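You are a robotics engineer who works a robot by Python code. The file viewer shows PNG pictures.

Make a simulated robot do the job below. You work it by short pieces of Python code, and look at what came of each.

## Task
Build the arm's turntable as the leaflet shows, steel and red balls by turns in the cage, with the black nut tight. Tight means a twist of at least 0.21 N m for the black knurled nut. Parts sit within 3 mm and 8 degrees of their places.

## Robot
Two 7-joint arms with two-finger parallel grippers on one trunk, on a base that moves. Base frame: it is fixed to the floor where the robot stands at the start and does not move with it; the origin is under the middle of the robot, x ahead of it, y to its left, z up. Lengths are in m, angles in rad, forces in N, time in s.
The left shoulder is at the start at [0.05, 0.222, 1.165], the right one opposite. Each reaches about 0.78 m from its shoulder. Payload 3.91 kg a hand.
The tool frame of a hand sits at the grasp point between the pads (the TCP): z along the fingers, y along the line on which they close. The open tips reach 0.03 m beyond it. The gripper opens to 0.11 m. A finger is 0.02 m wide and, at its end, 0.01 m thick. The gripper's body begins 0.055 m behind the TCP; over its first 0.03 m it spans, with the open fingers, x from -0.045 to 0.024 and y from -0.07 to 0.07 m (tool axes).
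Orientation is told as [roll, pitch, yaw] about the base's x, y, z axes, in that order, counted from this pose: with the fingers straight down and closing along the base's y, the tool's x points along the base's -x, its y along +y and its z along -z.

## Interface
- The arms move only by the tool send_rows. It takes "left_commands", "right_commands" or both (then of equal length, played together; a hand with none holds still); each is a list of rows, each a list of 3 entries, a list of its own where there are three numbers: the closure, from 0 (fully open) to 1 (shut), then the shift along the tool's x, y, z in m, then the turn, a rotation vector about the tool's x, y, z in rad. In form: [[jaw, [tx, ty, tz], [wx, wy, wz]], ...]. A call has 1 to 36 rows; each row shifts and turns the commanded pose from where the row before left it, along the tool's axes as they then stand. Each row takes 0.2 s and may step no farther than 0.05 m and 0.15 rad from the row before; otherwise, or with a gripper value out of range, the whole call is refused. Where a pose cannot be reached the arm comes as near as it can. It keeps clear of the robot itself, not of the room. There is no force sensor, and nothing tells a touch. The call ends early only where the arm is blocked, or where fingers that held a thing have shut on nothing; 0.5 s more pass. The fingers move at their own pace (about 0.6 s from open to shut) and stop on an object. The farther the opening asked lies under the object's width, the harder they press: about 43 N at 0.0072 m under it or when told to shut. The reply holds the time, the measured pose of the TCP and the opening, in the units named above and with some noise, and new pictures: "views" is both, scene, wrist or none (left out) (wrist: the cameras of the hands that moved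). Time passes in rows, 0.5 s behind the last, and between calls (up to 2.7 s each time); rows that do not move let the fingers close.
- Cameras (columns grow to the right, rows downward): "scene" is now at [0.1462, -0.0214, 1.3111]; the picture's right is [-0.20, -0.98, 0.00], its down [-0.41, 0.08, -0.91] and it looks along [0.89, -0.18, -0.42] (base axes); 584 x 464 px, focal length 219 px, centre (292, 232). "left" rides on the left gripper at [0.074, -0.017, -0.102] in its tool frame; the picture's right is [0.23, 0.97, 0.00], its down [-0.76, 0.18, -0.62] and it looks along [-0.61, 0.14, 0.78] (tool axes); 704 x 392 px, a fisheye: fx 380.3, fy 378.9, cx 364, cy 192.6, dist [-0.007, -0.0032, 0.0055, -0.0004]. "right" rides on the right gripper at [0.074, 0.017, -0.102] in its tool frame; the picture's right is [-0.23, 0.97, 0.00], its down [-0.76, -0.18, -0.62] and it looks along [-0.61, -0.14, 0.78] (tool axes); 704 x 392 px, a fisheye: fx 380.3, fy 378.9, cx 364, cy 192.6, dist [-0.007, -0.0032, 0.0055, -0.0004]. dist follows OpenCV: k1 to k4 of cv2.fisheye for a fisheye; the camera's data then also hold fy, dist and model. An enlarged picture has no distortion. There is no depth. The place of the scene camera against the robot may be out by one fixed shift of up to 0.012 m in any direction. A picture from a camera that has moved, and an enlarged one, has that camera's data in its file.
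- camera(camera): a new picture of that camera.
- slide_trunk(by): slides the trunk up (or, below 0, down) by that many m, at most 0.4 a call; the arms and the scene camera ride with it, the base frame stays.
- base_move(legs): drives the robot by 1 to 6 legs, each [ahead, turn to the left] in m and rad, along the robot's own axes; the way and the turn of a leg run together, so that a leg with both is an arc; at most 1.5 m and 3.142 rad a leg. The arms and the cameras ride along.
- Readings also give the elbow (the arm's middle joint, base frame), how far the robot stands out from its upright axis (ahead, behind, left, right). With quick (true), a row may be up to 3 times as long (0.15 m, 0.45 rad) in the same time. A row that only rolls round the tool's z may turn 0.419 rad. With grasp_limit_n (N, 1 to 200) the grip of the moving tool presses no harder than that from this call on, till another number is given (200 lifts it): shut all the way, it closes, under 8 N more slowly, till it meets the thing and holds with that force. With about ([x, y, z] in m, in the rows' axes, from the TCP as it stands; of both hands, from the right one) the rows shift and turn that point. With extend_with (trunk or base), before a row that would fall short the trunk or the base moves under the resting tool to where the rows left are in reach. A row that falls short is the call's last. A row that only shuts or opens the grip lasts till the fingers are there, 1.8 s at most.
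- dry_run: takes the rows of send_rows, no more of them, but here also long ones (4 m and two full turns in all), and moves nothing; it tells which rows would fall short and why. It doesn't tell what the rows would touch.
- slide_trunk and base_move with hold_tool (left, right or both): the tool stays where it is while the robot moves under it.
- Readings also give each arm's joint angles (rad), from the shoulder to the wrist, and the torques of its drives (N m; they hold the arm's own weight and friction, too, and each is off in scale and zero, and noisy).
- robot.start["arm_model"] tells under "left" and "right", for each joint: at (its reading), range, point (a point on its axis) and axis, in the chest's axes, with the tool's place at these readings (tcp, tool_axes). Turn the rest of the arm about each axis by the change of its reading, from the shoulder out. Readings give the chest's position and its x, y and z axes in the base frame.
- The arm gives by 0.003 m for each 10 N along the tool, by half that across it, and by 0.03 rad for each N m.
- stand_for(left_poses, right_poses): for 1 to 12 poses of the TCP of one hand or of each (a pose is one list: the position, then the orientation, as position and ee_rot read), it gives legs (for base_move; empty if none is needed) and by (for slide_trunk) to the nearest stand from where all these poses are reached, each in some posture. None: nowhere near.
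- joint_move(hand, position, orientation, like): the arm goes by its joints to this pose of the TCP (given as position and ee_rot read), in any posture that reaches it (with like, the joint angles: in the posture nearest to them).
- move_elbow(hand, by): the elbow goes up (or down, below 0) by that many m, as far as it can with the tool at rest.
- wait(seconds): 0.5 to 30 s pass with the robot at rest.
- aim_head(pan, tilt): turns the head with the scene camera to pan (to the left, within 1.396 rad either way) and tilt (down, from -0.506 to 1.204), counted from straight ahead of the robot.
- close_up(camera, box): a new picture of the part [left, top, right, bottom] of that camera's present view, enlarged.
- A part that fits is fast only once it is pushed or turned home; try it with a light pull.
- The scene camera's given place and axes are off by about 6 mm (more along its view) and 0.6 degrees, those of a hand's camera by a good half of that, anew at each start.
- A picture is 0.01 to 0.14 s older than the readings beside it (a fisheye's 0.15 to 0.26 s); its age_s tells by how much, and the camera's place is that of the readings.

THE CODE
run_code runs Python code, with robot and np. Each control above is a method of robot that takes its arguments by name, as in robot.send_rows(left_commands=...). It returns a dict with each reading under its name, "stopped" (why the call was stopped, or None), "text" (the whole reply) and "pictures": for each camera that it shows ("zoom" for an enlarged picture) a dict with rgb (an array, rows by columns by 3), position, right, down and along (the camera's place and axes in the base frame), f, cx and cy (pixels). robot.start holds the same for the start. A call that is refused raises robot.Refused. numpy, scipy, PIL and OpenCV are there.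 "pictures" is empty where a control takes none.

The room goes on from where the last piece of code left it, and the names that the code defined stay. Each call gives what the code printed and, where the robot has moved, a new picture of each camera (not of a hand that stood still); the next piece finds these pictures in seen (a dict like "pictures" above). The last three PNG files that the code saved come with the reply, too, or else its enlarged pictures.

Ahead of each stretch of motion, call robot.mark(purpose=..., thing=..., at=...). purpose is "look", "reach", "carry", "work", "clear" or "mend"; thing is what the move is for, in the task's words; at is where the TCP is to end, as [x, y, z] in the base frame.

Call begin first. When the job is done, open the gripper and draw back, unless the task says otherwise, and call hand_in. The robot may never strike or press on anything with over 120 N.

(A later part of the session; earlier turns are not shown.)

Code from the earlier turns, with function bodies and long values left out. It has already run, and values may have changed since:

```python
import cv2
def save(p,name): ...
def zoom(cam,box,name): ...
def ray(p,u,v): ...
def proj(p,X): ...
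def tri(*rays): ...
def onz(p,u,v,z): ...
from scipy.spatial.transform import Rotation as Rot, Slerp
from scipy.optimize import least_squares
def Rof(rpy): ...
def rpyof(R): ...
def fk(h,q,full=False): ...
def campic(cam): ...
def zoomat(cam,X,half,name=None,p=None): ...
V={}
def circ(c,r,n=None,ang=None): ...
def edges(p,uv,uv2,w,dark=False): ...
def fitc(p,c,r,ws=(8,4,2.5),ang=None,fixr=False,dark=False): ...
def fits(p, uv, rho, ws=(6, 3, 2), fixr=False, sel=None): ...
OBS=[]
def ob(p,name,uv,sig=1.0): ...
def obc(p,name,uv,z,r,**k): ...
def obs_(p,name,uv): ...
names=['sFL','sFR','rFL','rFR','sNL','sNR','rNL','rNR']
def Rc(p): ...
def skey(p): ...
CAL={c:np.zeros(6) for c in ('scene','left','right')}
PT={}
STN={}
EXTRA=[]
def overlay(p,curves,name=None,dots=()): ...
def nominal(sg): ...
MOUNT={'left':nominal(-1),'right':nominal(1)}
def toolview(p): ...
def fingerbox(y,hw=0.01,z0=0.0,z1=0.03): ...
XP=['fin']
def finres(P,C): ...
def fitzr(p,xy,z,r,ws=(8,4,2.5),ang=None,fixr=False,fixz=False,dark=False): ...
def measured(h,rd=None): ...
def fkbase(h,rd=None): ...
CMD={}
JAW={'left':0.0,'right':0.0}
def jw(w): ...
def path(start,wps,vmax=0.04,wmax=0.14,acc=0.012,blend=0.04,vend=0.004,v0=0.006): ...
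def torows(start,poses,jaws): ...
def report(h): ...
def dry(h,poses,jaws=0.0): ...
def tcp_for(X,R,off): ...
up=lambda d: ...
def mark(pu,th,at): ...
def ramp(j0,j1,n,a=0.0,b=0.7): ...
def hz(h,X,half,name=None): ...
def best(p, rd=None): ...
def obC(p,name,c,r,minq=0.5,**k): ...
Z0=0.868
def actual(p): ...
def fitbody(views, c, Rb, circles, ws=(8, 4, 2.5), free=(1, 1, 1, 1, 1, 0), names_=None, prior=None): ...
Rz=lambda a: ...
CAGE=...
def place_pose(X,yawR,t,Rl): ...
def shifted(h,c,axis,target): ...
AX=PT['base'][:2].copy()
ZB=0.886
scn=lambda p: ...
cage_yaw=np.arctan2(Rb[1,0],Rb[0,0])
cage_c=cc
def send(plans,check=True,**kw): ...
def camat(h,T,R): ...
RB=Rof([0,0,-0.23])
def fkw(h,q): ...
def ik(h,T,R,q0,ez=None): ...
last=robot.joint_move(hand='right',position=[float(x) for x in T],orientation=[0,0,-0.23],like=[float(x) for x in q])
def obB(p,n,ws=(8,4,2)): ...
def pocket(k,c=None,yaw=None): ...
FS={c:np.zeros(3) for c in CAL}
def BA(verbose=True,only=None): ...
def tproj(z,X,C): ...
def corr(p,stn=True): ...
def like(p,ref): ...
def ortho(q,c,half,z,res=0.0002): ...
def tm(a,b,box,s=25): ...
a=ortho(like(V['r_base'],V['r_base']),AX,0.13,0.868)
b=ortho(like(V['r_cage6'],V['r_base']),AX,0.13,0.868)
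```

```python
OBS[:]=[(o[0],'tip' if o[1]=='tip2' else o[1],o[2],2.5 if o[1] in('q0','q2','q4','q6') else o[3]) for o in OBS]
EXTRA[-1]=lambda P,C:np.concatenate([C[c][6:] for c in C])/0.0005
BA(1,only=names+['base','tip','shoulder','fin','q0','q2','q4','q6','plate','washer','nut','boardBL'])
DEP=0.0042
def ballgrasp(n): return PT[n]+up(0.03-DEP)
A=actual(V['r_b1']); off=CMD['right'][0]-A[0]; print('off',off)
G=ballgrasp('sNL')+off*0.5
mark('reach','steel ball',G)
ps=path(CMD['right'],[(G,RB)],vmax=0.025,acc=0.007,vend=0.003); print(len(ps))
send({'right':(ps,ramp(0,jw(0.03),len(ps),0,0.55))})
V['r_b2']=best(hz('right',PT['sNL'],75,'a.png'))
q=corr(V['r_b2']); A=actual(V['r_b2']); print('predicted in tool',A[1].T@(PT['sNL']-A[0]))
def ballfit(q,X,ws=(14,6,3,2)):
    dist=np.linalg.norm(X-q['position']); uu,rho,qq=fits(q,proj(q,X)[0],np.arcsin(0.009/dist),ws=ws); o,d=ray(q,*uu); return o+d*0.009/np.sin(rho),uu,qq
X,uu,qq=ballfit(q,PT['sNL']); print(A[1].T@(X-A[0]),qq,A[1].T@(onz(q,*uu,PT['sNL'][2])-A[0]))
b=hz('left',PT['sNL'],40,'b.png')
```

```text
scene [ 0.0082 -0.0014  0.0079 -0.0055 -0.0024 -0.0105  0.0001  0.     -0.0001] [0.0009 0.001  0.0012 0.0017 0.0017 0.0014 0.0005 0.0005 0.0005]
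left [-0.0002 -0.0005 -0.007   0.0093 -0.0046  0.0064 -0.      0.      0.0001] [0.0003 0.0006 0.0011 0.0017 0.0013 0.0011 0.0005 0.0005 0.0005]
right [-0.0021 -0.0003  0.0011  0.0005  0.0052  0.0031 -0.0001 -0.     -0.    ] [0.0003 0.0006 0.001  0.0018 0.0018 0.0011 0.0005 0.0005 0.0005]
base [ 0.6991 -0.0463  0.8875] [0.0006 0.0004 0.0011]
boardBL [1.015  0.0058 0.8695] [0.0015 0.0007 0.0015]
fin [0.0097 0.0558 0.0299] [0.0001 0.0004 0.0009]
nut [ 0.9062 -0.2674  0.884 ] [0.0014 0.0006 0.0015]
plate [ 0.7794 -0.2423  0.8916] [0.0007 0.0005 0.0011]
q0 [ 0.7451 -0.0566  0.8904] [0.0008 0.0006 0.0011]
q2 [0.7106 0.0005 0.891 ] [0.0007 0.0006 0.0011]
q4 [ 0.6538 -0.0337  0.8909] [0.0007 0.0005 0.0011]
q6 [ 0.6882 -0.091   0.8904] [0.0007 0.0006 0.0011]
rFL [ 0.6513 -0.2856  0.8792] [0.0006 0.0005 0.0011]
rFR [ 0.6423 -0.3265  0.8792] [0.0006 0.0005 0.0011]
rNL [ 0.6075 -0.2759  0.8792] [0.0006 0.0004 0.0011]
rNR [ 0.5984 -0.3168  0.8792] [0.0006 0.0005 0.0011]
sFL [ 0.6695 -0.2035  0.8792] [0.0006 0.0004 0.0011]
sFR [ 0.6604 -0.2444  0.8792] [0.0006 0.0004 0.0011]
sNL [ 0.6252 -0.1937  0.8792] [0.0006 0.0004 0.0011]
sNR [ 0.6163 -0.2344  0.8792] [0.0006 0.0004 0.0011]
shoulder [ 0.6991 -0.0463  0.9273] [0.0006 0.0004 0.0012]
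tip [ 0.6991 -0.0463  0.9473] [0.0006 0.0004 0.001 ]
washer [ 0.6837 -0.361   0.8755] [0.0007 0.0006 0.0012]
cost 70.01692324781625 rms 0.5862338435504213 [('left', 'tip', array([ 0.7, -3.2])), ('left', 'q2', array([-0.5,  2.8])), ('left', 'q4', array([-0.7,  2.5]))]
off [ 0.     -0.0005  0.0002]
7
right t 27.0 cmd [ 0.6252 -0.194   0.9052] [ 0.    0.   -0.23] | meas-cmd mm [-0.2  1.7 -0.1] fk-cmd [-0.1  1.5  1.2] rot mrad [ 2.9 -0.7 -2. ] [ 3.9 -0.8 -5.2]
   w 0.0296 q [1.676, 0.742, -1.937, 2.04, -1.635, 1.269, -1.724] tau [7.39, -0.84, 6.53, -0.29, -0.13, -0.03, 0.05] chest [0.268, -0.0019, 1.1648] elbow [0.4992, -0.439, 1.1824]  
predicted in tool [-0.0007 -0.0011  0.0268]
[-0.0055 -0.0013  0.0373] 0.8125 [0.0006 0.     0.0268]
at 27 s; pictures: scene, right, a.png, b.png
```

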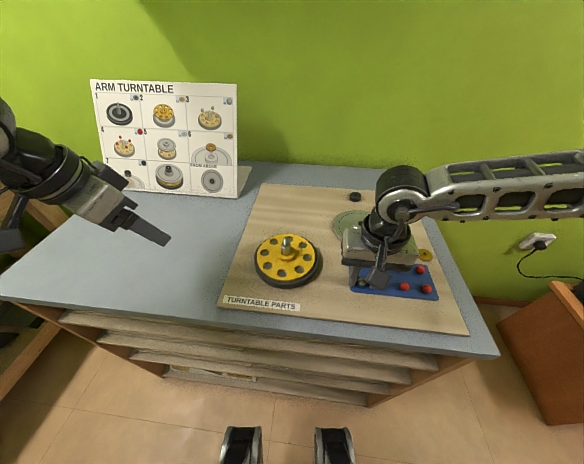

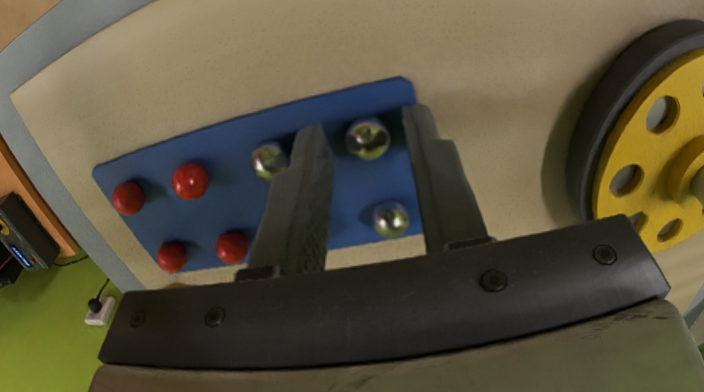

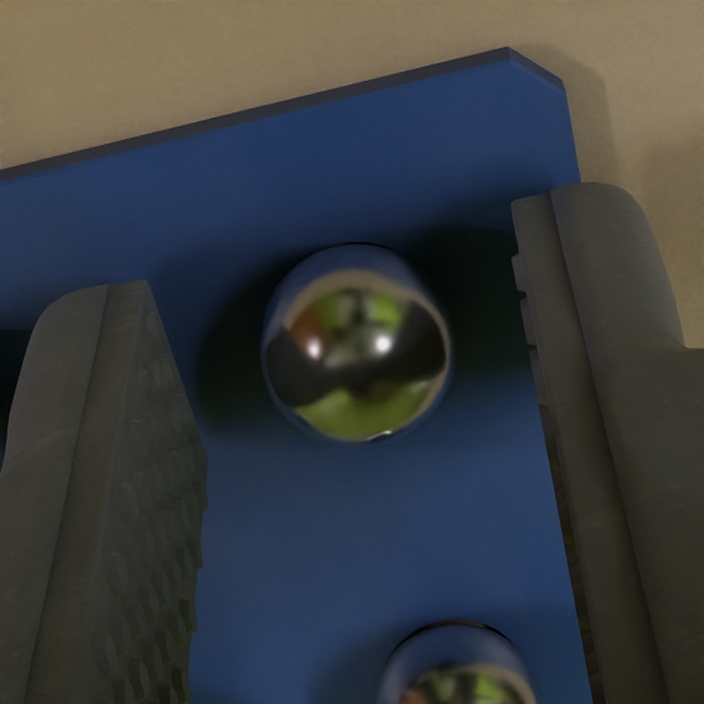

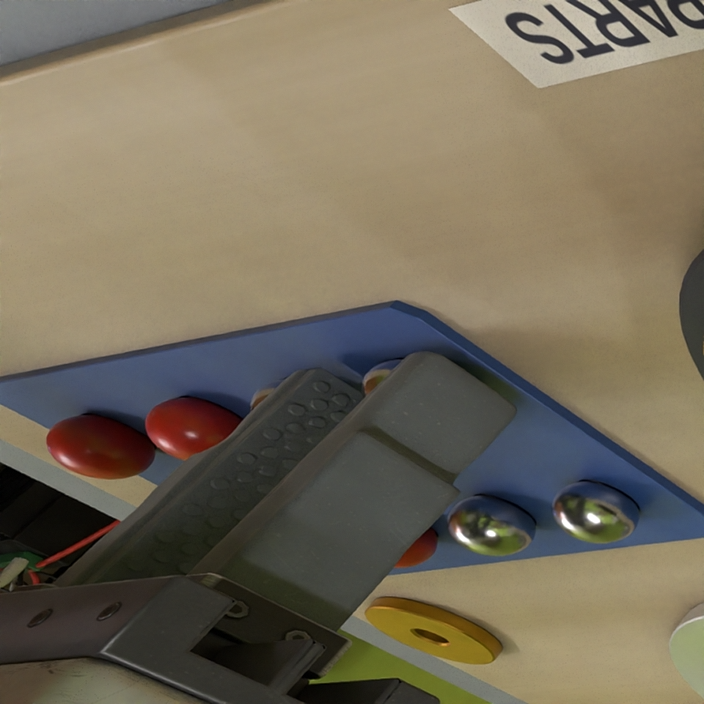

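```python
CH=np.array([0.2675,-0.0031,1.1646]); CR=Rz(-0.1108)
def fkbase(h,rd=None):
    rd=rd or last; T,R=fk(h,rd[h+'_joint angles']); c=np.array(rd['chest position'])
    if np.linalg.norm(c-CH)<0.0035: return CH+CR@T,CR@R
    C=np.array(rd['chest axes']).T; return c+C@T,C@R
best(V['r_b2']); V['r_b2r']=best(hz('right',[0.625,-0.30,0.879],95,'a.png'))
for n in ('rNL','rNR','rFL','rFR'): obB(V['r_b2r'],n,ws=(10,5,2))
ob(V['r_b2'],'sNL',(358.5,344),1.5)
BA(2,only=names+['base','tip','shoulder','fin','q0','q2','q4','q6','plate','washer','nut','boardBL'])
A=actual(V['r_b2']); print('ball in tool',A[1].T@(PT['sNL']-A[0]),'off',CMD['right'][0]-A[0])
q=like(b,V['l_park'])
overlay(q,[A[0]+fingerbox(y,0.0097)@A[1].T for y in (-0.0155,0.0155,0.0255)],'b.png',dots=[PT[n] for n in names]);
```

```text
rNL [ 13.8558 -13.4706] 0.99 0.008813029258351306
rNR [ 8.9656 -8.033 ] 1.0 0.009065238402741484
rFL [ 10.1815 -13.6067] 1.0 0.008819720989699175
rFR [ 11.565 -12.049] 0.98 0.00901061905276667
scene [ 0.0083 -0.0014  0.0077 -0.0056 -0.0031 -0.0103  0.0001  0.     -0.    ] [0.0009 0.001  0.0012 0.0017 0.0016 0.0014 0.0005 0.0005 0.0005]
left [-0.0003 -0.0004 -0.0071  0.0094 -0.0039  0.0067 -0.     -0.      0.0001] [0.0003 0.0006 0.0011 0.0017 0.0013 0.0011 0.0005 0.0005 0.0005]
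right [-0.0022 -0.0003  0.0009 -0.0003  0.0058  0.0037 -0.     -0.      0.    ] [0.0003 0.0006 0.001  0.0017 0.0016 0.0011 0.0005 0.0005 0.0005]
left [0.3248 0.0439 1.2924] [ 0.0002  0.0002 -0.0001 -0.0003  0.0002 -0.0005]
left [0.5955 0.248  1.0916] [-0.0003 -0.0003  0.0007  0.0017  0.0005  0.0016]
left [0.5962 0.005  1.2925] [ 0.0005  0.0001 -0.0001 -0.0012 -0.0003  0.0011]
left [ 0.604  -0.0172  1.053 ] [ 0.0003  0.     -0.0003 -0.0003  0.0001 -0.002 ]
left [0.6053 0.2144 1.0726] [ 0.0002 -0.0008 -0.0002  0.0011  0.0004  0.0007]
left [ 0.7913 -0.0503  1.0215] [-0.     -0.0002 -0.0001  0.0002 -0.0004  0.0003]
right [ 0.2823 -0.2441  1.2572] [-0.0004  0.0002  0.0001 -0.0006 -0.001  -0.001 ]
right [ 0.5205 -0.2773  1.2555] [-0.     -0.0004 -0.0002  0.0008  0.0002 -0.0005]
right [ 0.5205 -0.277   1.2556] [-0.0002 -0.0001  0.     -0.0004 -0.0001 -0.0012]
right [ 0.5559 -0.1592  1.0084] [-0.001   0.0016 -0.0009 -0.0017 -0.0006  0.0009]
right [ 0.5576 -0.1579  1.0878] [ 0.0005 -0.0001  0.0007  0.0012  0.001   0.0026]
scene [0.1332 0.     1.274 ] [ 0.0004 -0.0001 -0.0003  0.      0.0004  0.0001]
scene [ 0.1462 -0.0214  1.3111] [-0.0004  0.0001  0.0004  0.0001 -0.0007 -0.0005]
scene [ 0.4001 -0.0177  1.2747] [-0.0001  0.0002 -0.     -0.0005 -0.0002  0.0001]
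scene [ 0.4001 -0.0175  1.274 ] [ 0.0002 -0.0002 -0.0001  0.0002  0.0003  0.0001]
base [ 0.6992 -0.046   0.8873] [0.0006 0.0004 0.0011]
boardBL [1.0154 0.0062 0.8693] [0.0015 0.0007 0.0015]
fin [0.0097 0.0558 0.0298] [0.0001 0.0004 0.0009]
nut [ 0.9067 -0.2672  0.8837] [0.0014 0.0006 0.0014]
plate [ 0.7796 -0.2421  0.8913] [0.0007 0.0004 0.0011]
q0 [ 0.7452 -0.0564  0.8904] [0.0008 0.0006 0.0011]
q2 [0.7107 0.0008 0.891 ] [0.0007 0.0005 0.0011]
q4 [ 0.6539 -0.0334  0.8909] [0.0007 0.0005 0.0011]
q6 [ 0.6884 -0.0907  0.8903] [0.0007 0.0006 0.0011]
rFL [ 0.6515 -0.2854  0.8788] [0.0006 0.0004 0.0011]
rFR [ 0.6425 -0.3264  0.8788] [0.0006 0.0005 0.0011]
rNL [ 0.6076 -0.2756  0.8788] [0.0006 0.0004 0.0011]
rNR [ 0.5984 -0.3168  0.879 ] [0.0006 0.0005 0.0011]
sFL [ 0.6696 -0.2033  0.8789] [0.0006 0.0004 0.0011]
sFR [ 0.6605 -0.2443  0.8789] [0.0006 0.0004 0.0011]
sNL [ 0.6253 -0.1936  0.8789] [0.0006 0.0004 0.0011]
sNR [ 0.6164 -0.2343  0.8789] [0.0006 0.0004 0.0011]
shoulder [ 0.6992 -0.046   0.9271] [0.0006 0.0004 0.0012]
tip [ 0.6992 -0.046   0.9472] [0.0006 0.0003 0.001 ]
washer [ 0.684  -0.3609  0.8751] [0.0007 0.0006 0.0012]
cost 97.5164794106084 rms 0.7122515903698995 [('left', 'tip', array([ 0.7, -3.2])), ('left', 'q2', array([-0.5,  2.8])), ('left', 'q4', array([-0.7,  2.5])), ('right', 'rNR', array([ 4.1, -4.6]))]
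ball in tool [-0.0002  0.0007  0.0288] off [ 0.0003  0.0003 -0.0026]
at 27 s; pictures: a.png, b.png
```

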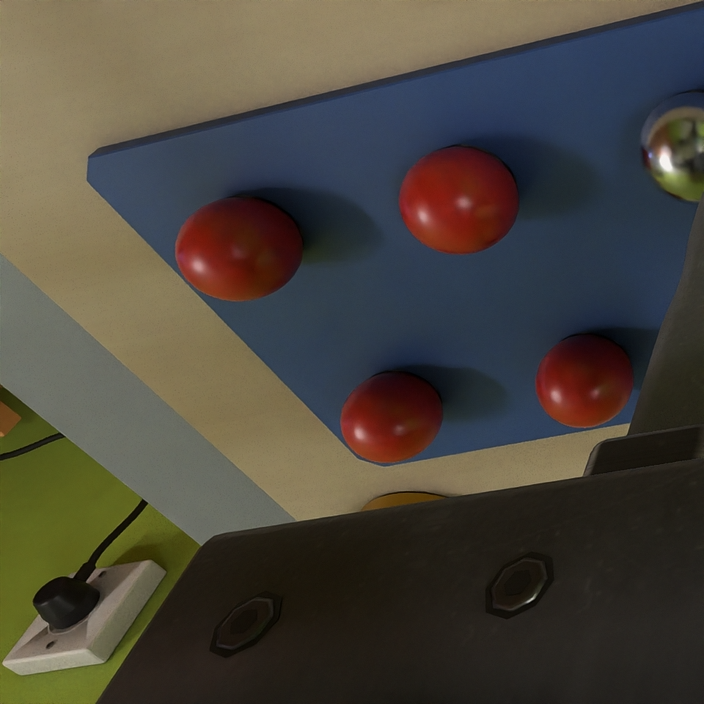

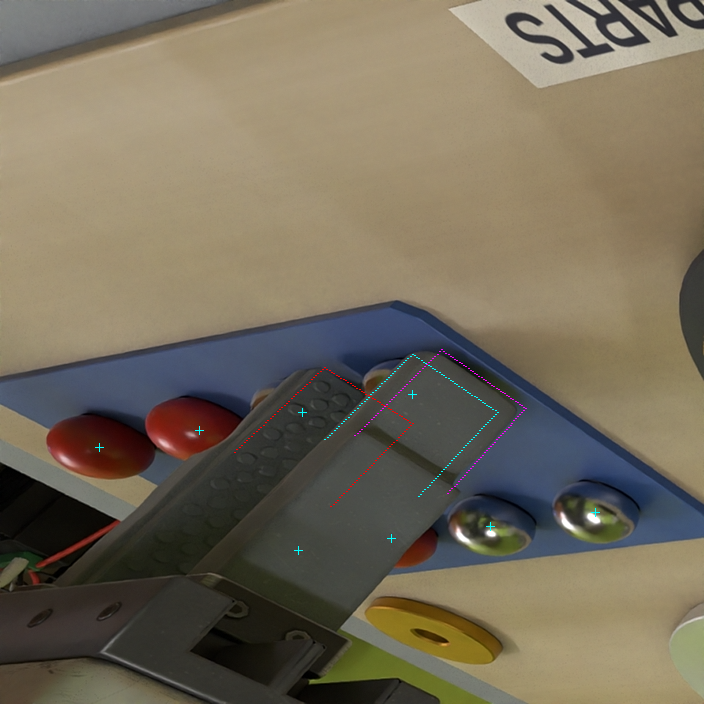

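```python
rr=robot.camera(camera='right'); print({k:v for k,v in rr.items() if k!='pictures'},[(p['age_s'],p['position']) for p in rr['pictures'].values()])
s_=hz('scene',PT['sNL']+[0,-0.03,0.01],45); 
overlay(scn(s_),[A[0]+fingerbox(y,0.0097)@A[1].T for y in (-0.0155,0.0155)],'a.png',dots=[PT[n] for n in names])
z_=hz('right',PT['sNL'],75,'b.png'); print(z_['cx'],z_['cy'],V['r_b2']['cx'],V['r_b2']['cy'],tm(V['r_b2']['rgb'],z_['rgb'],(250,230,470,460)))
s2=hz('scene',PT['sNL']+[0,0.0,0.005],20); 
overlay(scn(s2),[A[0]+fingerbox(y,0.0097)@A[1].T for y in (-0.0155,0.0155)],'c.png',dots=[PT[n] for n in names]);
print(robot.dry_run(right_commands=[[JAW['right'],[0,0,0],[0,0,0]]]))
```

```text
{'stopped': None, 'text': 'taken', 'taken': ''} [(0.231, array([ 0.5559, -0.1592,  1.0084]))]
322.8 611.2 337.5 588.1 (-14.47, 24.38, 0.99)
{'stopped': None, 'text': 'every row is in reach', 'every row is in reach': '', 'pictures': {}}
at 27 s; pictures: scene, a.png, b.png, c.png
```

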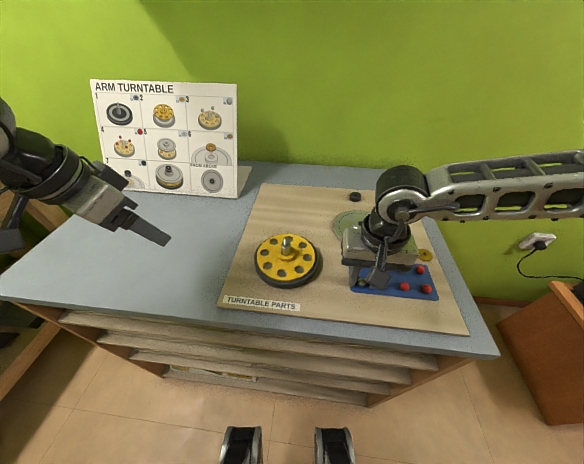

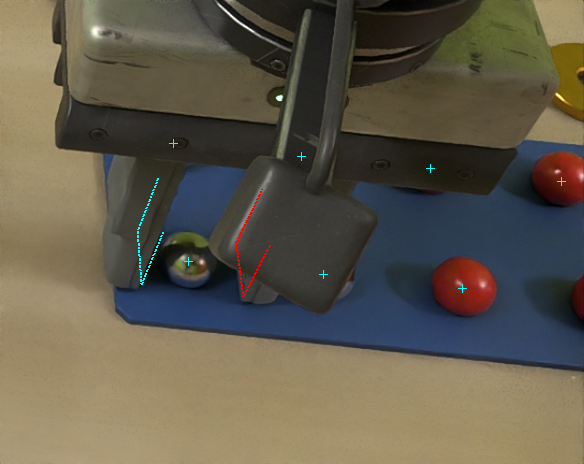

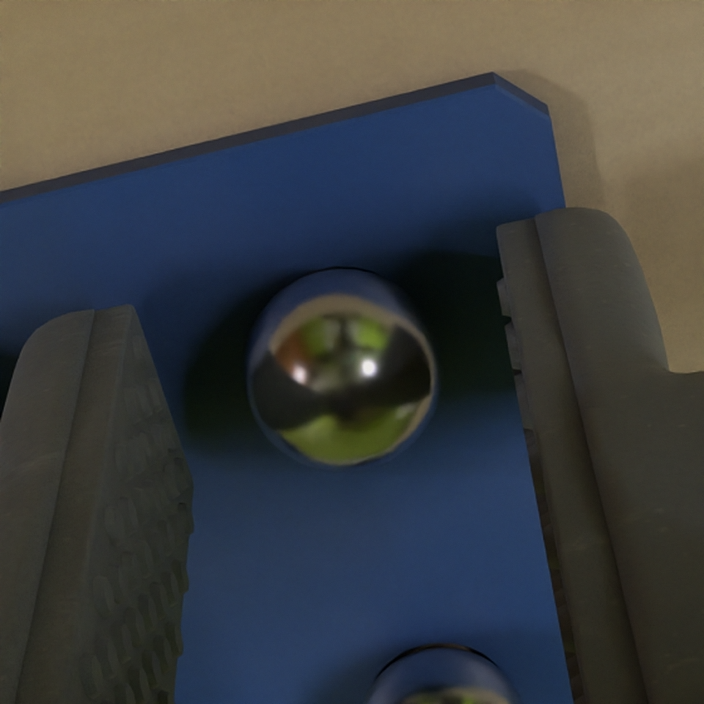

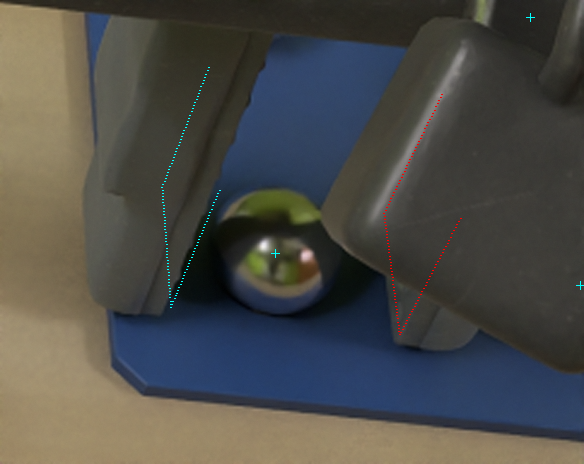

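```python
SSIG={skey(V[k]):s for k,s in (('l_cage2',4),('l_cage4',3),('l_cage6',8),('r_b2',5),('r_b1',2))}
def BA(verbose=True,only=None):
    nm=sorted({o[1] for o in OBS}|set(XP)); st=sorted({skey(o[0]) for o in OBS}); cams=list(CAL)
    x0=np.concatenate([np.r_[CAL[c],FS[c]] for c in cams]+[STN.get(s,np.zeros(6)) for s in st]+[PT[n] for n in nm])
    ci=np.array([cams.index(o[0]['cam']) for o in OBS]); si=np.array([st.index(skey(o[0])) for o in OBS]); pi=np.array([nm.index(o[1]) for o in OBS])
    Rs=np.array([o[0].get('Rbest',Rc(o[0])) for o in OBS]); Os=np.array([o[0].get('Obest',o[0]['position']) for o in OBS])
    N=np.array([[(o[2][0]-o[0]['cx'])/o[0]['f'],(o[2][1]-o[0]['cy'])/o[0]['f']] for o in OBS]); Wt=np.array([o[0]['f']/o[3] for o in OBS])
    ss=np.array([SSIG.get(s,1) for s in st])[:,None]
    def un(x): return x[:27].reshape(3,9),x[27:27+6*len(st)].reshape(-1,6),x[27+6*len(st):].reshape(-1,3)
    def f(x):
        C,Sx,P=un(x); D=C[ci,:6]+Sx[si]
        c=np.einsum('nji,nj->ni',Rs,P[pi]-Os)-D[:,:3]; c=Rot.from_rotvec(-D[:,3:]).apply(c)
        e=((c[:,:2]/c[:,2:]*(1+C[ci,6:7])+C[ci,7:9]-N)*Wt[:,None]).ravel()
        pr=[(C/np.array([[.005,.005,.008,.008,.008,.008,.01,.005,.005]]+[[.003,.003,.005,.005,.005,.005,.01,.005,.005]]*2)).ravel(),(Sx/ss/np.array([.0006]*3+[.0013]*3)).ravel()]
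        Pd=dict(zip(nm,P)); Cd=dict(zip(cams,C))
        return np.concatenate([e]+pr+[np.atleast_1d(g(Pd,Cd)) for g in EXTRA])
    s=least_squares(f,x0,x_scale=1e-3,loss='soft_l1',f_scale=2.0)
    C,Sx,P=un(s.x); sd=un(np.sqrt(np.diag(np.linalg.pinv(s.jac.T@s.jac))))
    for i,c in enumerate(cams): CAL[c]=C[i,:6]; FS[c]=C[i,6:]
    for i,k in enumerate(st): STN[k]=Sx[i]
    for i,n in enumerate(nm): PT[n]=P[i]
    e=s.fun[:2*len(OBS)].reshape(-1,2)
    if verbose:
        for i,c in enumerate(cams): print(c,C[i,:6],sd[0][i,:6])
        if verbose>1:
            for i,k in enumerate(st): print(k[0],np.array(k[1:]),Sx[i])
        for i,n in enumerate(nm):
            if only is None or n in only: print(n,P[i],sd[2][i])
        print('cost',s.cost,'rms',np.sqrt((e**2).mean()),[(o[0]['cam'],o[1],np.round(x,1)) for o,x in zip(OBS,e) if np.abs(x).max()>2.5])
BA(2,only=names+['base','tip','shoulder','fin','q0','q2','q4','q6','plate','washer','nut','boardBL'])
A=actual(V['r_b2']); print('pic',A[0],'readings',V['r_b2']['tool'][0],V['r_b2']['camT'],measured('right')[0],fkbase('right')[0],'cmd',CMD['right'][0])
q=scn(s2); print(proj(q,PT['sNL']),[onz(q,*uv,0.876) for uv in ((165,315),(394,345))],[A[0]+A[1]@[0.0097,y,0.03] for y in(0.0155,-0.0155)])
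```

```text
scene [ 0.0081 -0.001   0.0088 -0.0057 -0.0028 -0.0103] [0.001  0.0011 0.0013 0.0019 0.0018 0.0014]
left [-0.0002 -0.0008 -0.0058  0.009  -0.0043  0.0071] [0.0003 0.0006 0.0012 0.0019 0.0015 0.0012]
right [-0.0022 -0.0007  0.0022 -0.0004  0.006   0.0029] [0.0004 0.0006 0.0011 0.002  0.002  0.0012]
left [0.3248 0.0439 1.2924] [ 0.0001  0.0002 -0.0002 -0.0002  0.0001 -0.0008]
left [0.5955 0.248  1.0916] [-0.     -0.0005  0.0006  0.0017  0.0004  0.0021]
left [0.5962 0.005  1.2925] [ 0.0005  0.0001 -0.0002 -0.0008 -0.0004  0.0007]
left [ 0.604  -0.0172  1.053 ] [ 0.0004 -0.0003 -0.0007 -0.0007  0.0003 -0.0034]
left [0.6053 0.2144 1.0726] [-0.0002 -0.0002 -0.0042  0.0027  0.0063  0.0108]
left [ 0.7913 -0.0503  1.0215] [ 0.0002 -0.0002 -0.0004  0.001  -0.0014 -0.0002]
right [ 0.2823 -0.2441  1.2572] [-0.0004  0.0003  0.0001 -0.0007 -0.001  -0.0006]
right [ 0.5205 -0.2773  1.2555] [ 0.     -0.0003 -0.0002  0.0007  0.0003 -0.0004]
right [ 0.5205 -0.277   1.2556] [-0.0001 -0.     -0.0001 -0.0004 -0.0002 -0.0003]
right [ 0.5559 -0.1592  1.0084] [-0.0024  0.0006 -0.0021 -0.0102  0.0089  0.0075]
right [ 0.5576 -0.1579  1.0878] [0.0001 0.0001 0.0007 0.0024 0.0026 0.0036]
scene [0.1332 0.     1.274 ] [ 0.0004 -0.0002 -0.0002  0.0002  0.0005  0.0001]
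scene [ 0.1462 -0.0214  1.3111] [-0.0004  0.0002  0.0004 -0.0001 -0.0007 -0.0005]
scene [ 0.4001 -0.0177  1.2747] [-0.0001  0.0002 -0.0001 -0.0005 -0.0003  0.0001]
scene [ 0.4001 -0.0175  1.274 ] [ 0.0002 -0.0003 -0.0001  0.0003  0.0004  0.0001]
base [ 0.6997 -0.0461  0.8864] [0.0007 0.0005 0.0013]
boardBL [1.0157 0.006  0.8683] [0.0018 0.0009 0.0018]
fin [0.0096 0.0554 0.0301] [0.0001 0.0004 0.0009]
nut [ 0.9069 -0.2673  0.8828] [0.0015 0.0008 0.0017]
plate [ 0.78   -0.2421  0.8904] [0.0008 0.0006 0.0013]
q0 [ 0.7459 -0.0563  0.8891] [0.0009 0.0007 0.0014]
q2 [0.7114 0.001  0.8897] [0.0008 0.0007 0.0013]
q4 [ 0.6543 -0.0333  0.8893] [0.0008 0.0006 0.0013]
q6 [ 0.6889 -0.0907  0.8888] [0.0008 0.0007 0.0013]
rFL [ 0.6518 -0.2854  0.878 ] [0.0007 0.0006 0.0013]
rFR [ 0.6428 -0.3264  0.878 ] [0.0008 0.0006 0.0013]
rNL [ 0.608  -0.2756  0.878 ] [0.0007 0.0005 0.0013]
rNR [ 0.5988 -0.3168  0.8781] [0.0007 0.0006 0.0013]
sFL [ 0.67   -0.2033  0.878 ] [0.0007 0.0005 0.0013]
sFR [ 0.6609 -0.2443  0.8781] [0.0007 0.0005 0.0013]
sNL [ 0.6258 -0.1936  0.8781] [0.0007 0.0005 0.0013]
sNR [ 0.6168 -0.2343  0.878 ] [0.0007 0.0005 0.0013]
shoulder [ 0.6996 -0.0461  0.9261] [0.0007 0.0005 0.0013]
tip [ 0.6997 -0.0461  0.9461] [0.0007 0.0005 0.0012]
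washer [ 0.6843 -0.3609  0.8743] [0.0008 0.0008 0.0014]
cost 76.53108698747506 rms 0.6080539374762572 [('left', 'tip', array([ 0.4, -3.5])), ('right', 'rNL', array([-2. ,  2.6])), ('right', 'rNR', array([ 2.9, -1.9]))]
pic [ 0.6242 -0.1941  0.9088] readings [ 0.6246 -0.193   0.9059] [ 0.624  -0.1929  0.9066] [ 0.625  -0.1923  0.9051] [ 0.6247 -0.1937  0.9061] cmd [ 0.6252 -0.194   0.9052]
[[275.7173 253.7477]] [array([ 0.6191, -0.1761,  0.876 ]), array([ 0.6114, -0.2061,  0.876 ])] [array([ 0.6188, -0.1766,  0.8789]), array([ 0.6116, -0.2067,  0.8785])]
at 27 s; pictures: none, as the robot has not moved
```

```python
AX=PT['base'][:2].copy(); ZB=0.8862
QC=np.mean([PT['q%d'%k] for k in (0,2,4,6)],0); d=QC[:2]-AX; QC[:2]=AX+d*min(1,0.0006/np.linalg.norm(d)); cage_c=QC; cage_yaw=np.radians(-13.9); print(QC)
G=np.array([0.6260,-0.1940,0.9034])
send({'right':([(G,RB),(G,RB)],[jw(0.025),1.0])},grasp_limit_n=16)
assert 0.014<last['right_grip_width']<0.0195
V['r_b3']=best(hz('right',PT['sNL'],75,'a.png'))
def hop(st,T,R,zt,vmax=0.035,via=None):
    a=np.array([*st[0][:2],zt]); b=np.array([*T[:2],zt])
    w=[(a,st[1])]+([(np.array([*via,zt]),R)] if via is not None else [])+[(b,R),(T,R)]
    bl=[(zt-st[0][2])*0.5]+([0.05] if via is not None else [])+[(zt-T[2])*0.5]
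    return path(st,w,blend=bl,vmax=vmax,acc=0.007,vend=0.002,v0=0.005)
def drop_pose(k,dz=0.0): return np.array([*pocket(k)[:2],ZB+0.009+0.002+0.03-DEP+dz])
mark('carry','steel ball',drop_pose(5))
ps=hop(CMD['right'],drop_pose(5,0.006),RB,0.958); print(np.array([p for p,R in ps]))
send({'right':(ps+[ps[-1]],1.0)})
V['r_p1']=best(hz('right',[*AX,0.89],175,'b.png'))
V['l_p1']=hz('left',[*AX,0.90],70,'c.png')
```

```text
[ 0.6998 -0.0455  0.8892]
right t 28.9 cmd [ 0.626  -0.194   0.9034] [ 0.    0.   -0.23] | meas-cmd mm [-0.5  1.2  0.9] fk-cmd [0.4 0.9 0.7] rot mrad [ 2.9 -0.7 -2. ] [ 4.4 -3.3 -2.2]
   w 0.0166 q [1.67, 0.738, -1.937, 2.033, -1.641, 1.265, -1.728] tau [7.56, -0.48, 6.6, -0.12, -0.01, 0.02, -0.01] chest [0.268, -0.0019, 1.1648] elbow [0.502, -0.4423, 1.179]  
[[ 0.626  -0.194   0.9115]
 [ 0.626  -0.194   0.9261]
 [ 0.6269 -0.1907  0.9467]
 [ 0.6331 -0.1678  0.958 ]
 [ 0.6413 -0.1376  0.958 ]
 [ 0.6483 -0.1115  0.958 ]
 [ 0.6542 -0.0898  0.958 ]
 [ 0.6586 -0.0734  0.9544]
 [ 0.6596 -0.0698  0.942 ]
 [ 0.6596 -0.0698  0.9332]
 [ 0.6596 -0.0698  0.929 ]]
right t 31.5 cmd [ 0.6596 -0.0698  0.929 ] [ 0.    0.   -0.23] | meas-cmd mm [2.3 1.2 1.9] fk-cmd [2.2 0.2 0.3] rot mrad [-2.9  0.7 -1. ] [-4.2  0.8 -3. ]
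   w 0.0166 q [1.672, 0.312, -1.836, 1.754, -1.517, 1.328, -1.597] tau [8.23, 0.65, 6.82, -0.55, -0.15, -0.05, -0.04] chest [0.2676, -0.0026, 1.1661] elbow [0.5703, -0.3366, 1.191]
at 32 s; pictures: scene, right, a.png, b.png, c.png
```

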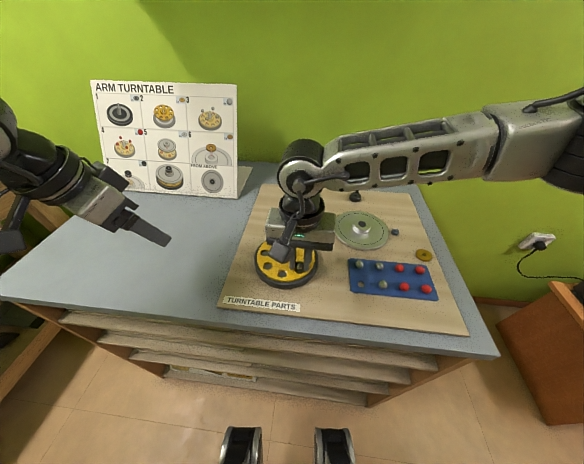

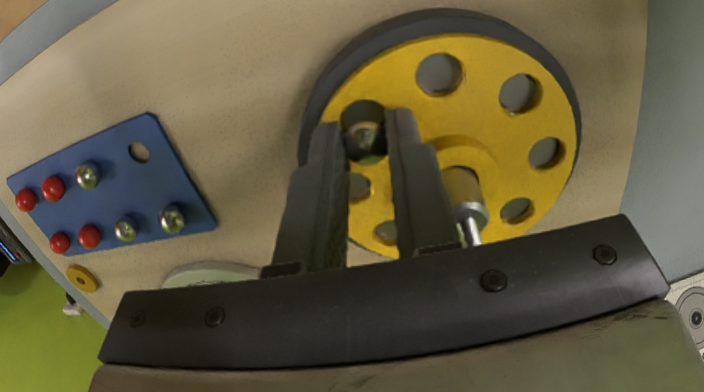

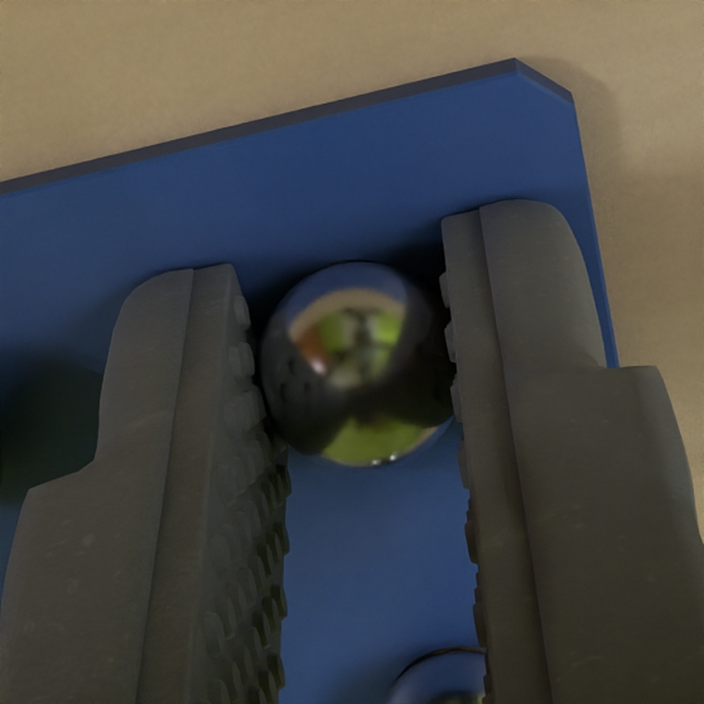

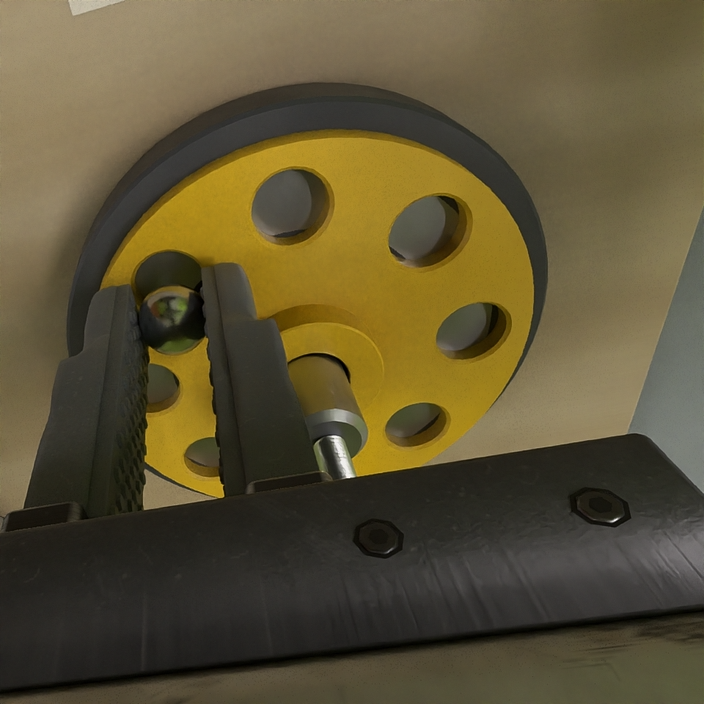

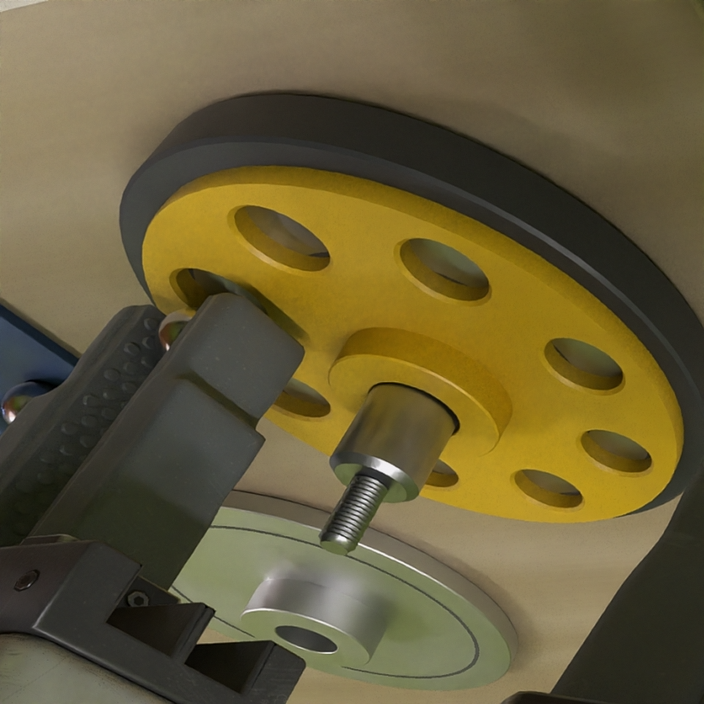

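```python
tv=toolview(V['r_b3']); o,d=ray(tv,361,363); rho=np.arctan(102/tv['f']); print('ball in tool by size',o+d*0.009/np.sin(rho),'by z',o+d*(0.0262-o[2])/d[2])
ball_t=o+d*(0.0262-o[2])/d[2]
def cagefit(p,idx=None,name=None,ws=(8,4,2)):
    return fitbody([(p,idx or list(range(1,11)))],[*cage_c[:2],ZB-0.001],Rz(cage_yaw),CAGE,ws=ws,free=(1,1,1,1,1,1),names_=[name])
cc,Rb=cagefit(corr(V['r_p1']),name='a.png'); A=actual(V['r_p1'])
print('yaw',np.degrees(np.arctan2(Rb[1,0],Rb[0,0])),'tool',A[0],'pocket-ball',cc+Rb@CAGE[3+5][0]-(A[0]+A[1]@ball_t))
print('base top',fitzr(corr(V['r_p1']),cc[:2]-[0,0.0005],ZB,0.069,ang=np.linspace(2.2,4.2,50),fixr=True,ws=(4,2)))
ql=like(V['l_p1'],V['l_park']); c2,R2=cagefit(ql)
dd=c2-cc
overlay(ql,[dd+A[0]+fingerbox(y,0.0097)@A[1].T for y in (-0.009,0.009)]+[circ([*c2[:2],c2[2]+z],r_) for z,r_ in ((0,0.063),(0.005,0.063),(0,0.07))],'b.png',dots=[dd+A[0]+A[1]@ball_t]);
```

```text
ball in tool by size [-0.0017 -0.0004  0.0288] by z [-0.0002 -0.0001  0.0262]
  fit [ 0.7003 -0.0446  0.8861] axis [-0.0004  0.0005  1.    ] inl [0.94, 0.62, 0.56, 1.0, 1.0, 0.97, 1.0, 0.95, 0.91, 0.95] dr mm [0.04, 0.21, 0.1, -0.09, -0.08, -0.06, -0.08, -0.03, -0.08, -0.09]
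yaw -13.911787648151456 tool [ 0.6623 -0.0689  0.9304] pocket-ball [-0.0024  0.0003 -0.0133]
base top (np.float64(0.88568), 0.069, 1.0)
  fit [ 0.7    -0.0462  0.8863] axis [ 0.0035 -0.0009  1.    ] inl [0.96, 0.92, 0.97, 0.89, 0.85, 0.91, 0.91, 0.82, 0.9, 0.89] dr mm [0.07, 0.08, -0.06, -0.07, -0.11, -0.09, -0.1, -0.07, -0.05, -0.03]
at 32 s; pictures: a.png, b.png
```

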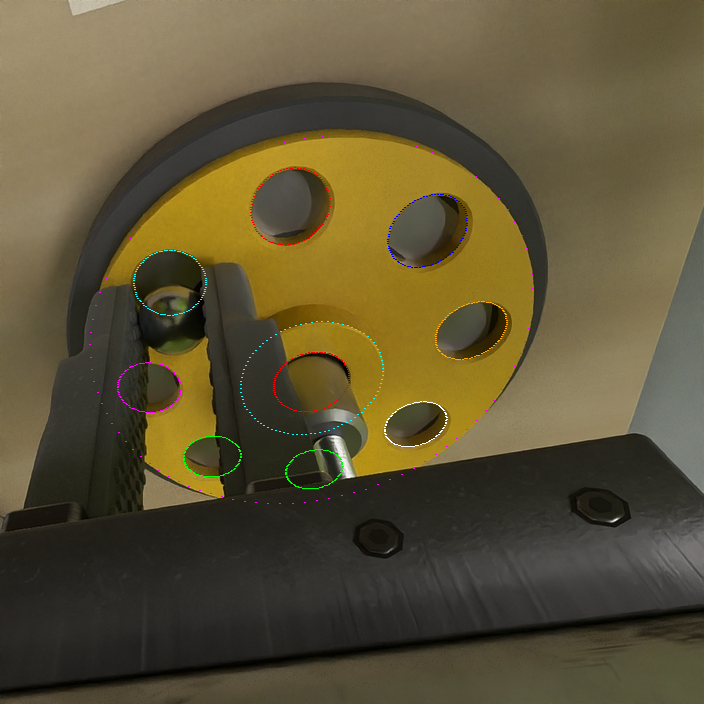

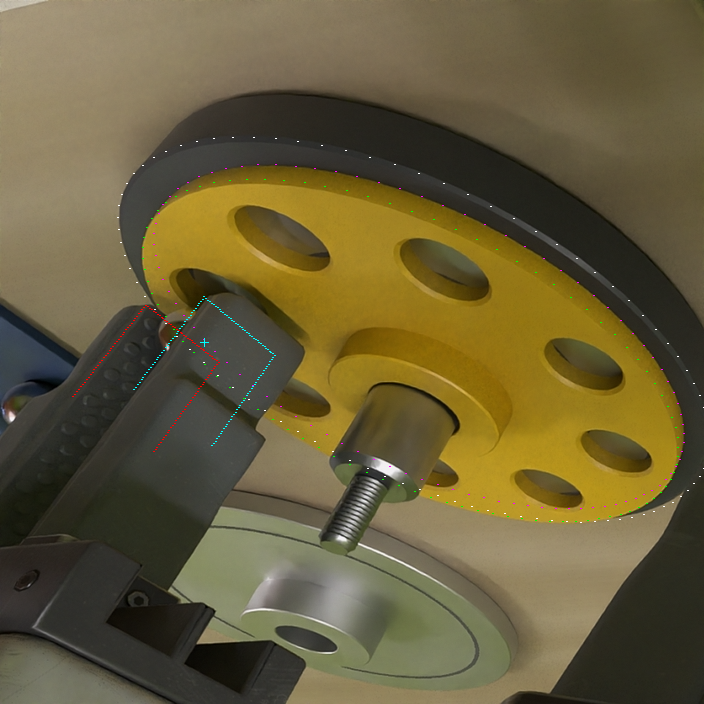

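```python
st=CMD['right']; T=st[0]+[-0.0022,0.0002,-0.0068]
ps=[(st[0]+[-0.0018,0.0002,-0.0035],RB),(T+up(0.0008),RB),(T,RB)]
send({'right':(ps,1.0)})
def release_and_reach(what,nxt,off):
    st=CMD['right']
    mark('clear',what,st[0])
    send({'right':([st],[jw(0.0245)])})
    G=ballgrasp(nxt)+off
    mark('reach','steel ball' if nxt[0]=='s' else 'red ball',G)
    ps=hop(st,G,RB,0.958,via=VIA.get('out')); ps.append(ps[-1])
    clearance(ps)
    send({'right':(ps,ramp(jw(0.0245),jw(0.031),len(ps),0.3,0.45))})
def clearance(ps,w=0.031):
    # least gap between the fingers and the shaft along a path
    P=np.array([CMD['right'][0]]+[p for p,R in ps]); P=np.concatenate([np.linspace(P[i],P[i+1],8) for i in range(len(P)-1)]); R=ps[-1][1]; g=[]
    for p in P:
        if p[2]-0.03<0.95:
            l=R.T@(np.array([*AX,p[2]])-p); g.append(np.hypot(max(abs(l[0])-0.011,0),max(abs(l[1])-(w/2+0.015),0))-0.01)
    print('shaft gap',round(min(g),4)); assert min(g)>0.004
VIA={}
release_and_reach('steel ball','sNR',np.array([0,0,-0.0006]))
def ballcheck(n,name='a.png'):
    z=best(hz('right',PT[n],75)); q=corr(z); A=actual(z)
    def sph(X):
        d=X-q['position']; d/=np.linalg.norm(d); return circ(X,0.009,d)
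    overlay(q,[sph(A[0]+A[1]@[0,0,0.03-DEP]),sph(PT[n])],name); print('ball in tool by readings',A[1].T@(PT[n]-A[0])); return z
z=ballcheck('sNR')
b=hz('left',[*AX,0.90],70,'b.png')
```

```text
right t 32.7 cmd [ 0.6574 -0.0696  0.9222] [ 0.    0.   -0.23] | meas-cmd mm [1.6 0.  1.8] fk-cmd [1.  0.4 0.7] rot mrad [ 0.5 -2.2 -2. ] [-0.9  1.2 -0.3]
   w 0.0166 q [1.66, 0.314, -1.843, 1.765, -1.532, 1.316, -1.588] tau [7.56, -0.07, 5.55, -0.62, -0.14, -0.2, -0.01] chest [0.2673, -0.0027, 1.1662] elbow [0.5737, -0.3354, 1.1873]  
right t 33.5 cmd [ 0.6574 -0.0696  0.9222] [ 0.    0.   -0.23] | meas-cmd mm [1.7 0.1 1.8] fk-cmd [ 1.8 -0.   0.7] rot mrad [ 0.3 -3.1 -2. ] [ 0.8 -1.2 -1.8]
   w 0.0244 q [1.66, 0.316, -1.843, 1.765, -1.534, 1.314, -1.588] tau [7.57, -0.72, 5.28, -0.59, -0.06, -0.07, 0.01] chest [0.2673, -0.0026, 1.1661] elbow [0.5737, -0.3354, 1.1873]  
shaft gap 0.0149
right t 36.3 cmd [ 0.6168 -0.2343  0.9032] [ 0.    0.   -0.23] | meas-cmd mm [0.7 0.1 0.6] fk-cmd [ 1.1  0.2 -1. ] rot mrad [-1.7  1.4  1. ] [-1.1  0.9 -1.7]
   w 0.0316 q [1.672, 0.876, -1.951, 2.07, -1.66, 1.276, -1.826] tau [6.74, -1.15, 6.4, 0.26, -0.16, -0.03, 0.04] chest [0.2682, -0.0028, 1.1653] elbow [0.4698, -0.4671, 1.1771]  
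ball in tool by readings [ 0.0011 -0.0006  0.0257]
at 36 s; pictures: scene, right, a.png, b.png
```

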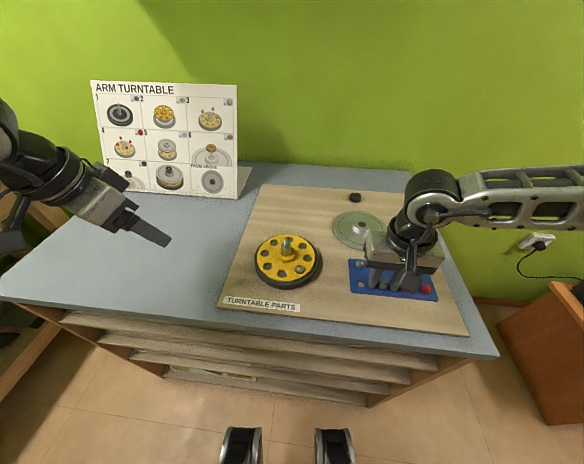

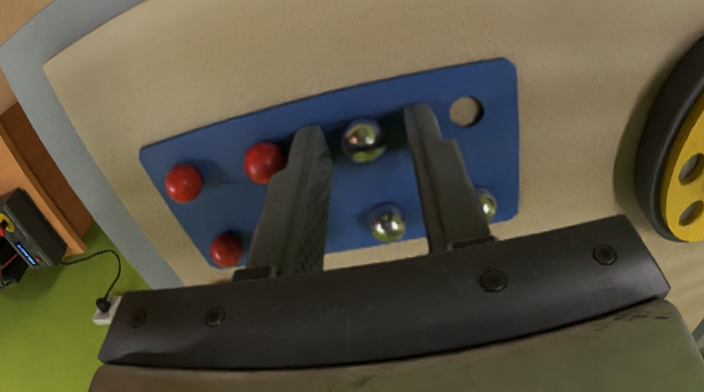

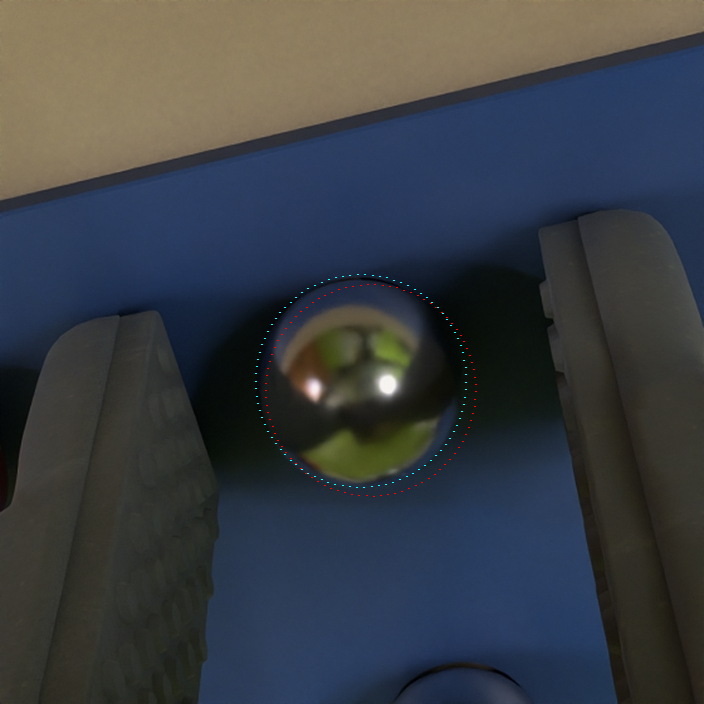

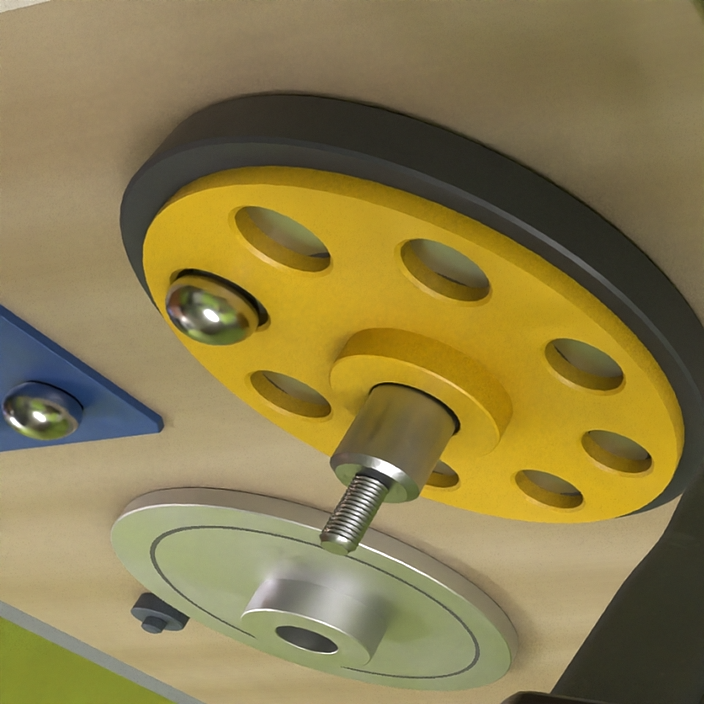

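```python
OFFP=np.array([0.0017,0.0004,0.0010])
def carry_ball(n,k,bt=(0,0,0.0258),via=None):
    global cage_yaw,err
    what='steel ball' if n[0]=='s' else 'red ball'; st=CMD['right']
    send({'right':([st],[1.0])},grasp_limit_n=16)
    assert 0.014<last['right_grip_width']<0.0195
    T=drop_pose(k,0.0008)-OFFP-RB@np.array([bt[0],0,bt[2]-0.0258])
    mark('carry',what,T)
    ps=hop(st,T,RB,0.96,via=via); clearance(ps,0.018)
    send({'right':(ps+[ps[-1]],1.0)})
    z=best(hz('right',(np.array([*AX,0.89])+pocket(k))/2,175,'a.png')); q=corr(z); A=actual(z)
    cc,Rb=fitbody([(q,list(range(1,11)))],[*cage_c[:2],ZB],Rz(cage_yaw),CAGE,ws=(7,3,2),free=(1,1,1,1,1,1),names_=['a.png'])
    err=cc+Rb@CAGE[3+k][0]-(A[0]+A[1]@bt)
    print('yaw',np.degrees(np.arctan2(Rb[1,0],Rb[0,0])),'pocket-ball',err,'by readings',pocket(k)-(A[0]+A[1]@bt))
    hz('left',[*AX,0.90],70,'b.png')
carry_ball('sNR',3,(0.001,0,0.0257),via=(0.656,-0.07))
```

```text
right t 38.0 cmd [ 0.6168 -0.2343  0.9032] [ 0.    0.   -0.23] | meas-cmd mm [ 0.5 -0.   0.6] fk-cmd [ 1.   0.5 -1. ] rot mrad [-3.7  1.9  1. ] [-3.1  1.9  0.3]
   w 0.0166 q [1.672, 0.874, -1.951, 2.07, -1.66, 1.278, -1.826] tau [6.99, -0.87, 6.47, -0.05, -0.02, 0.02, 0.0] chest [0.2682, -0.0028, 1.1653] elbow [0.4698, -0.4671, 1.1771]  
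shaft gap 0.0128
right t 41.5 cmd [ 0.6748 -0.0059  0.9227] [ 0.    0.   -0.23] | meas-cmd mm [-0.3  0.2  1.6] fk-cmd [-0.3  0.6  0.1] rot mrad [-2.8 -7.6 -3. ] [-2.1 -5.7 -1.1]
   w 0.0166 q [1.635, 0.099, -1.815, 1.557, -1.508, 1.335, -1.578] tau [7.58, -0.73, 5.41, -0.23, 0.35, -0.08, -0.01] chest [0.2688, -0.003, 1.166] elbow [0.5853, -0.271, 1.1789]  
  fit [ 0.6998 -0.0454  0.8865] axis [-0.0046  0.0001  1.    ] inl [0.82, 0.64, 0.65, 0.84, 0.9, 0.96, 1.0, 0.9, 0.98, 1.0] dr mm [-0.06, 0.12, -0.04, -0.05, 0.01, 0.07, -0.0, 0.02, -0.09, -0.06]
yaw -13.783481743548126 pocket-ball [ 0.0014  0.0001 -0.0066] by readings [ 0.0015 -0.     -0.0068]
at 42 s; pictures: scene, right, a.png, b.png
```

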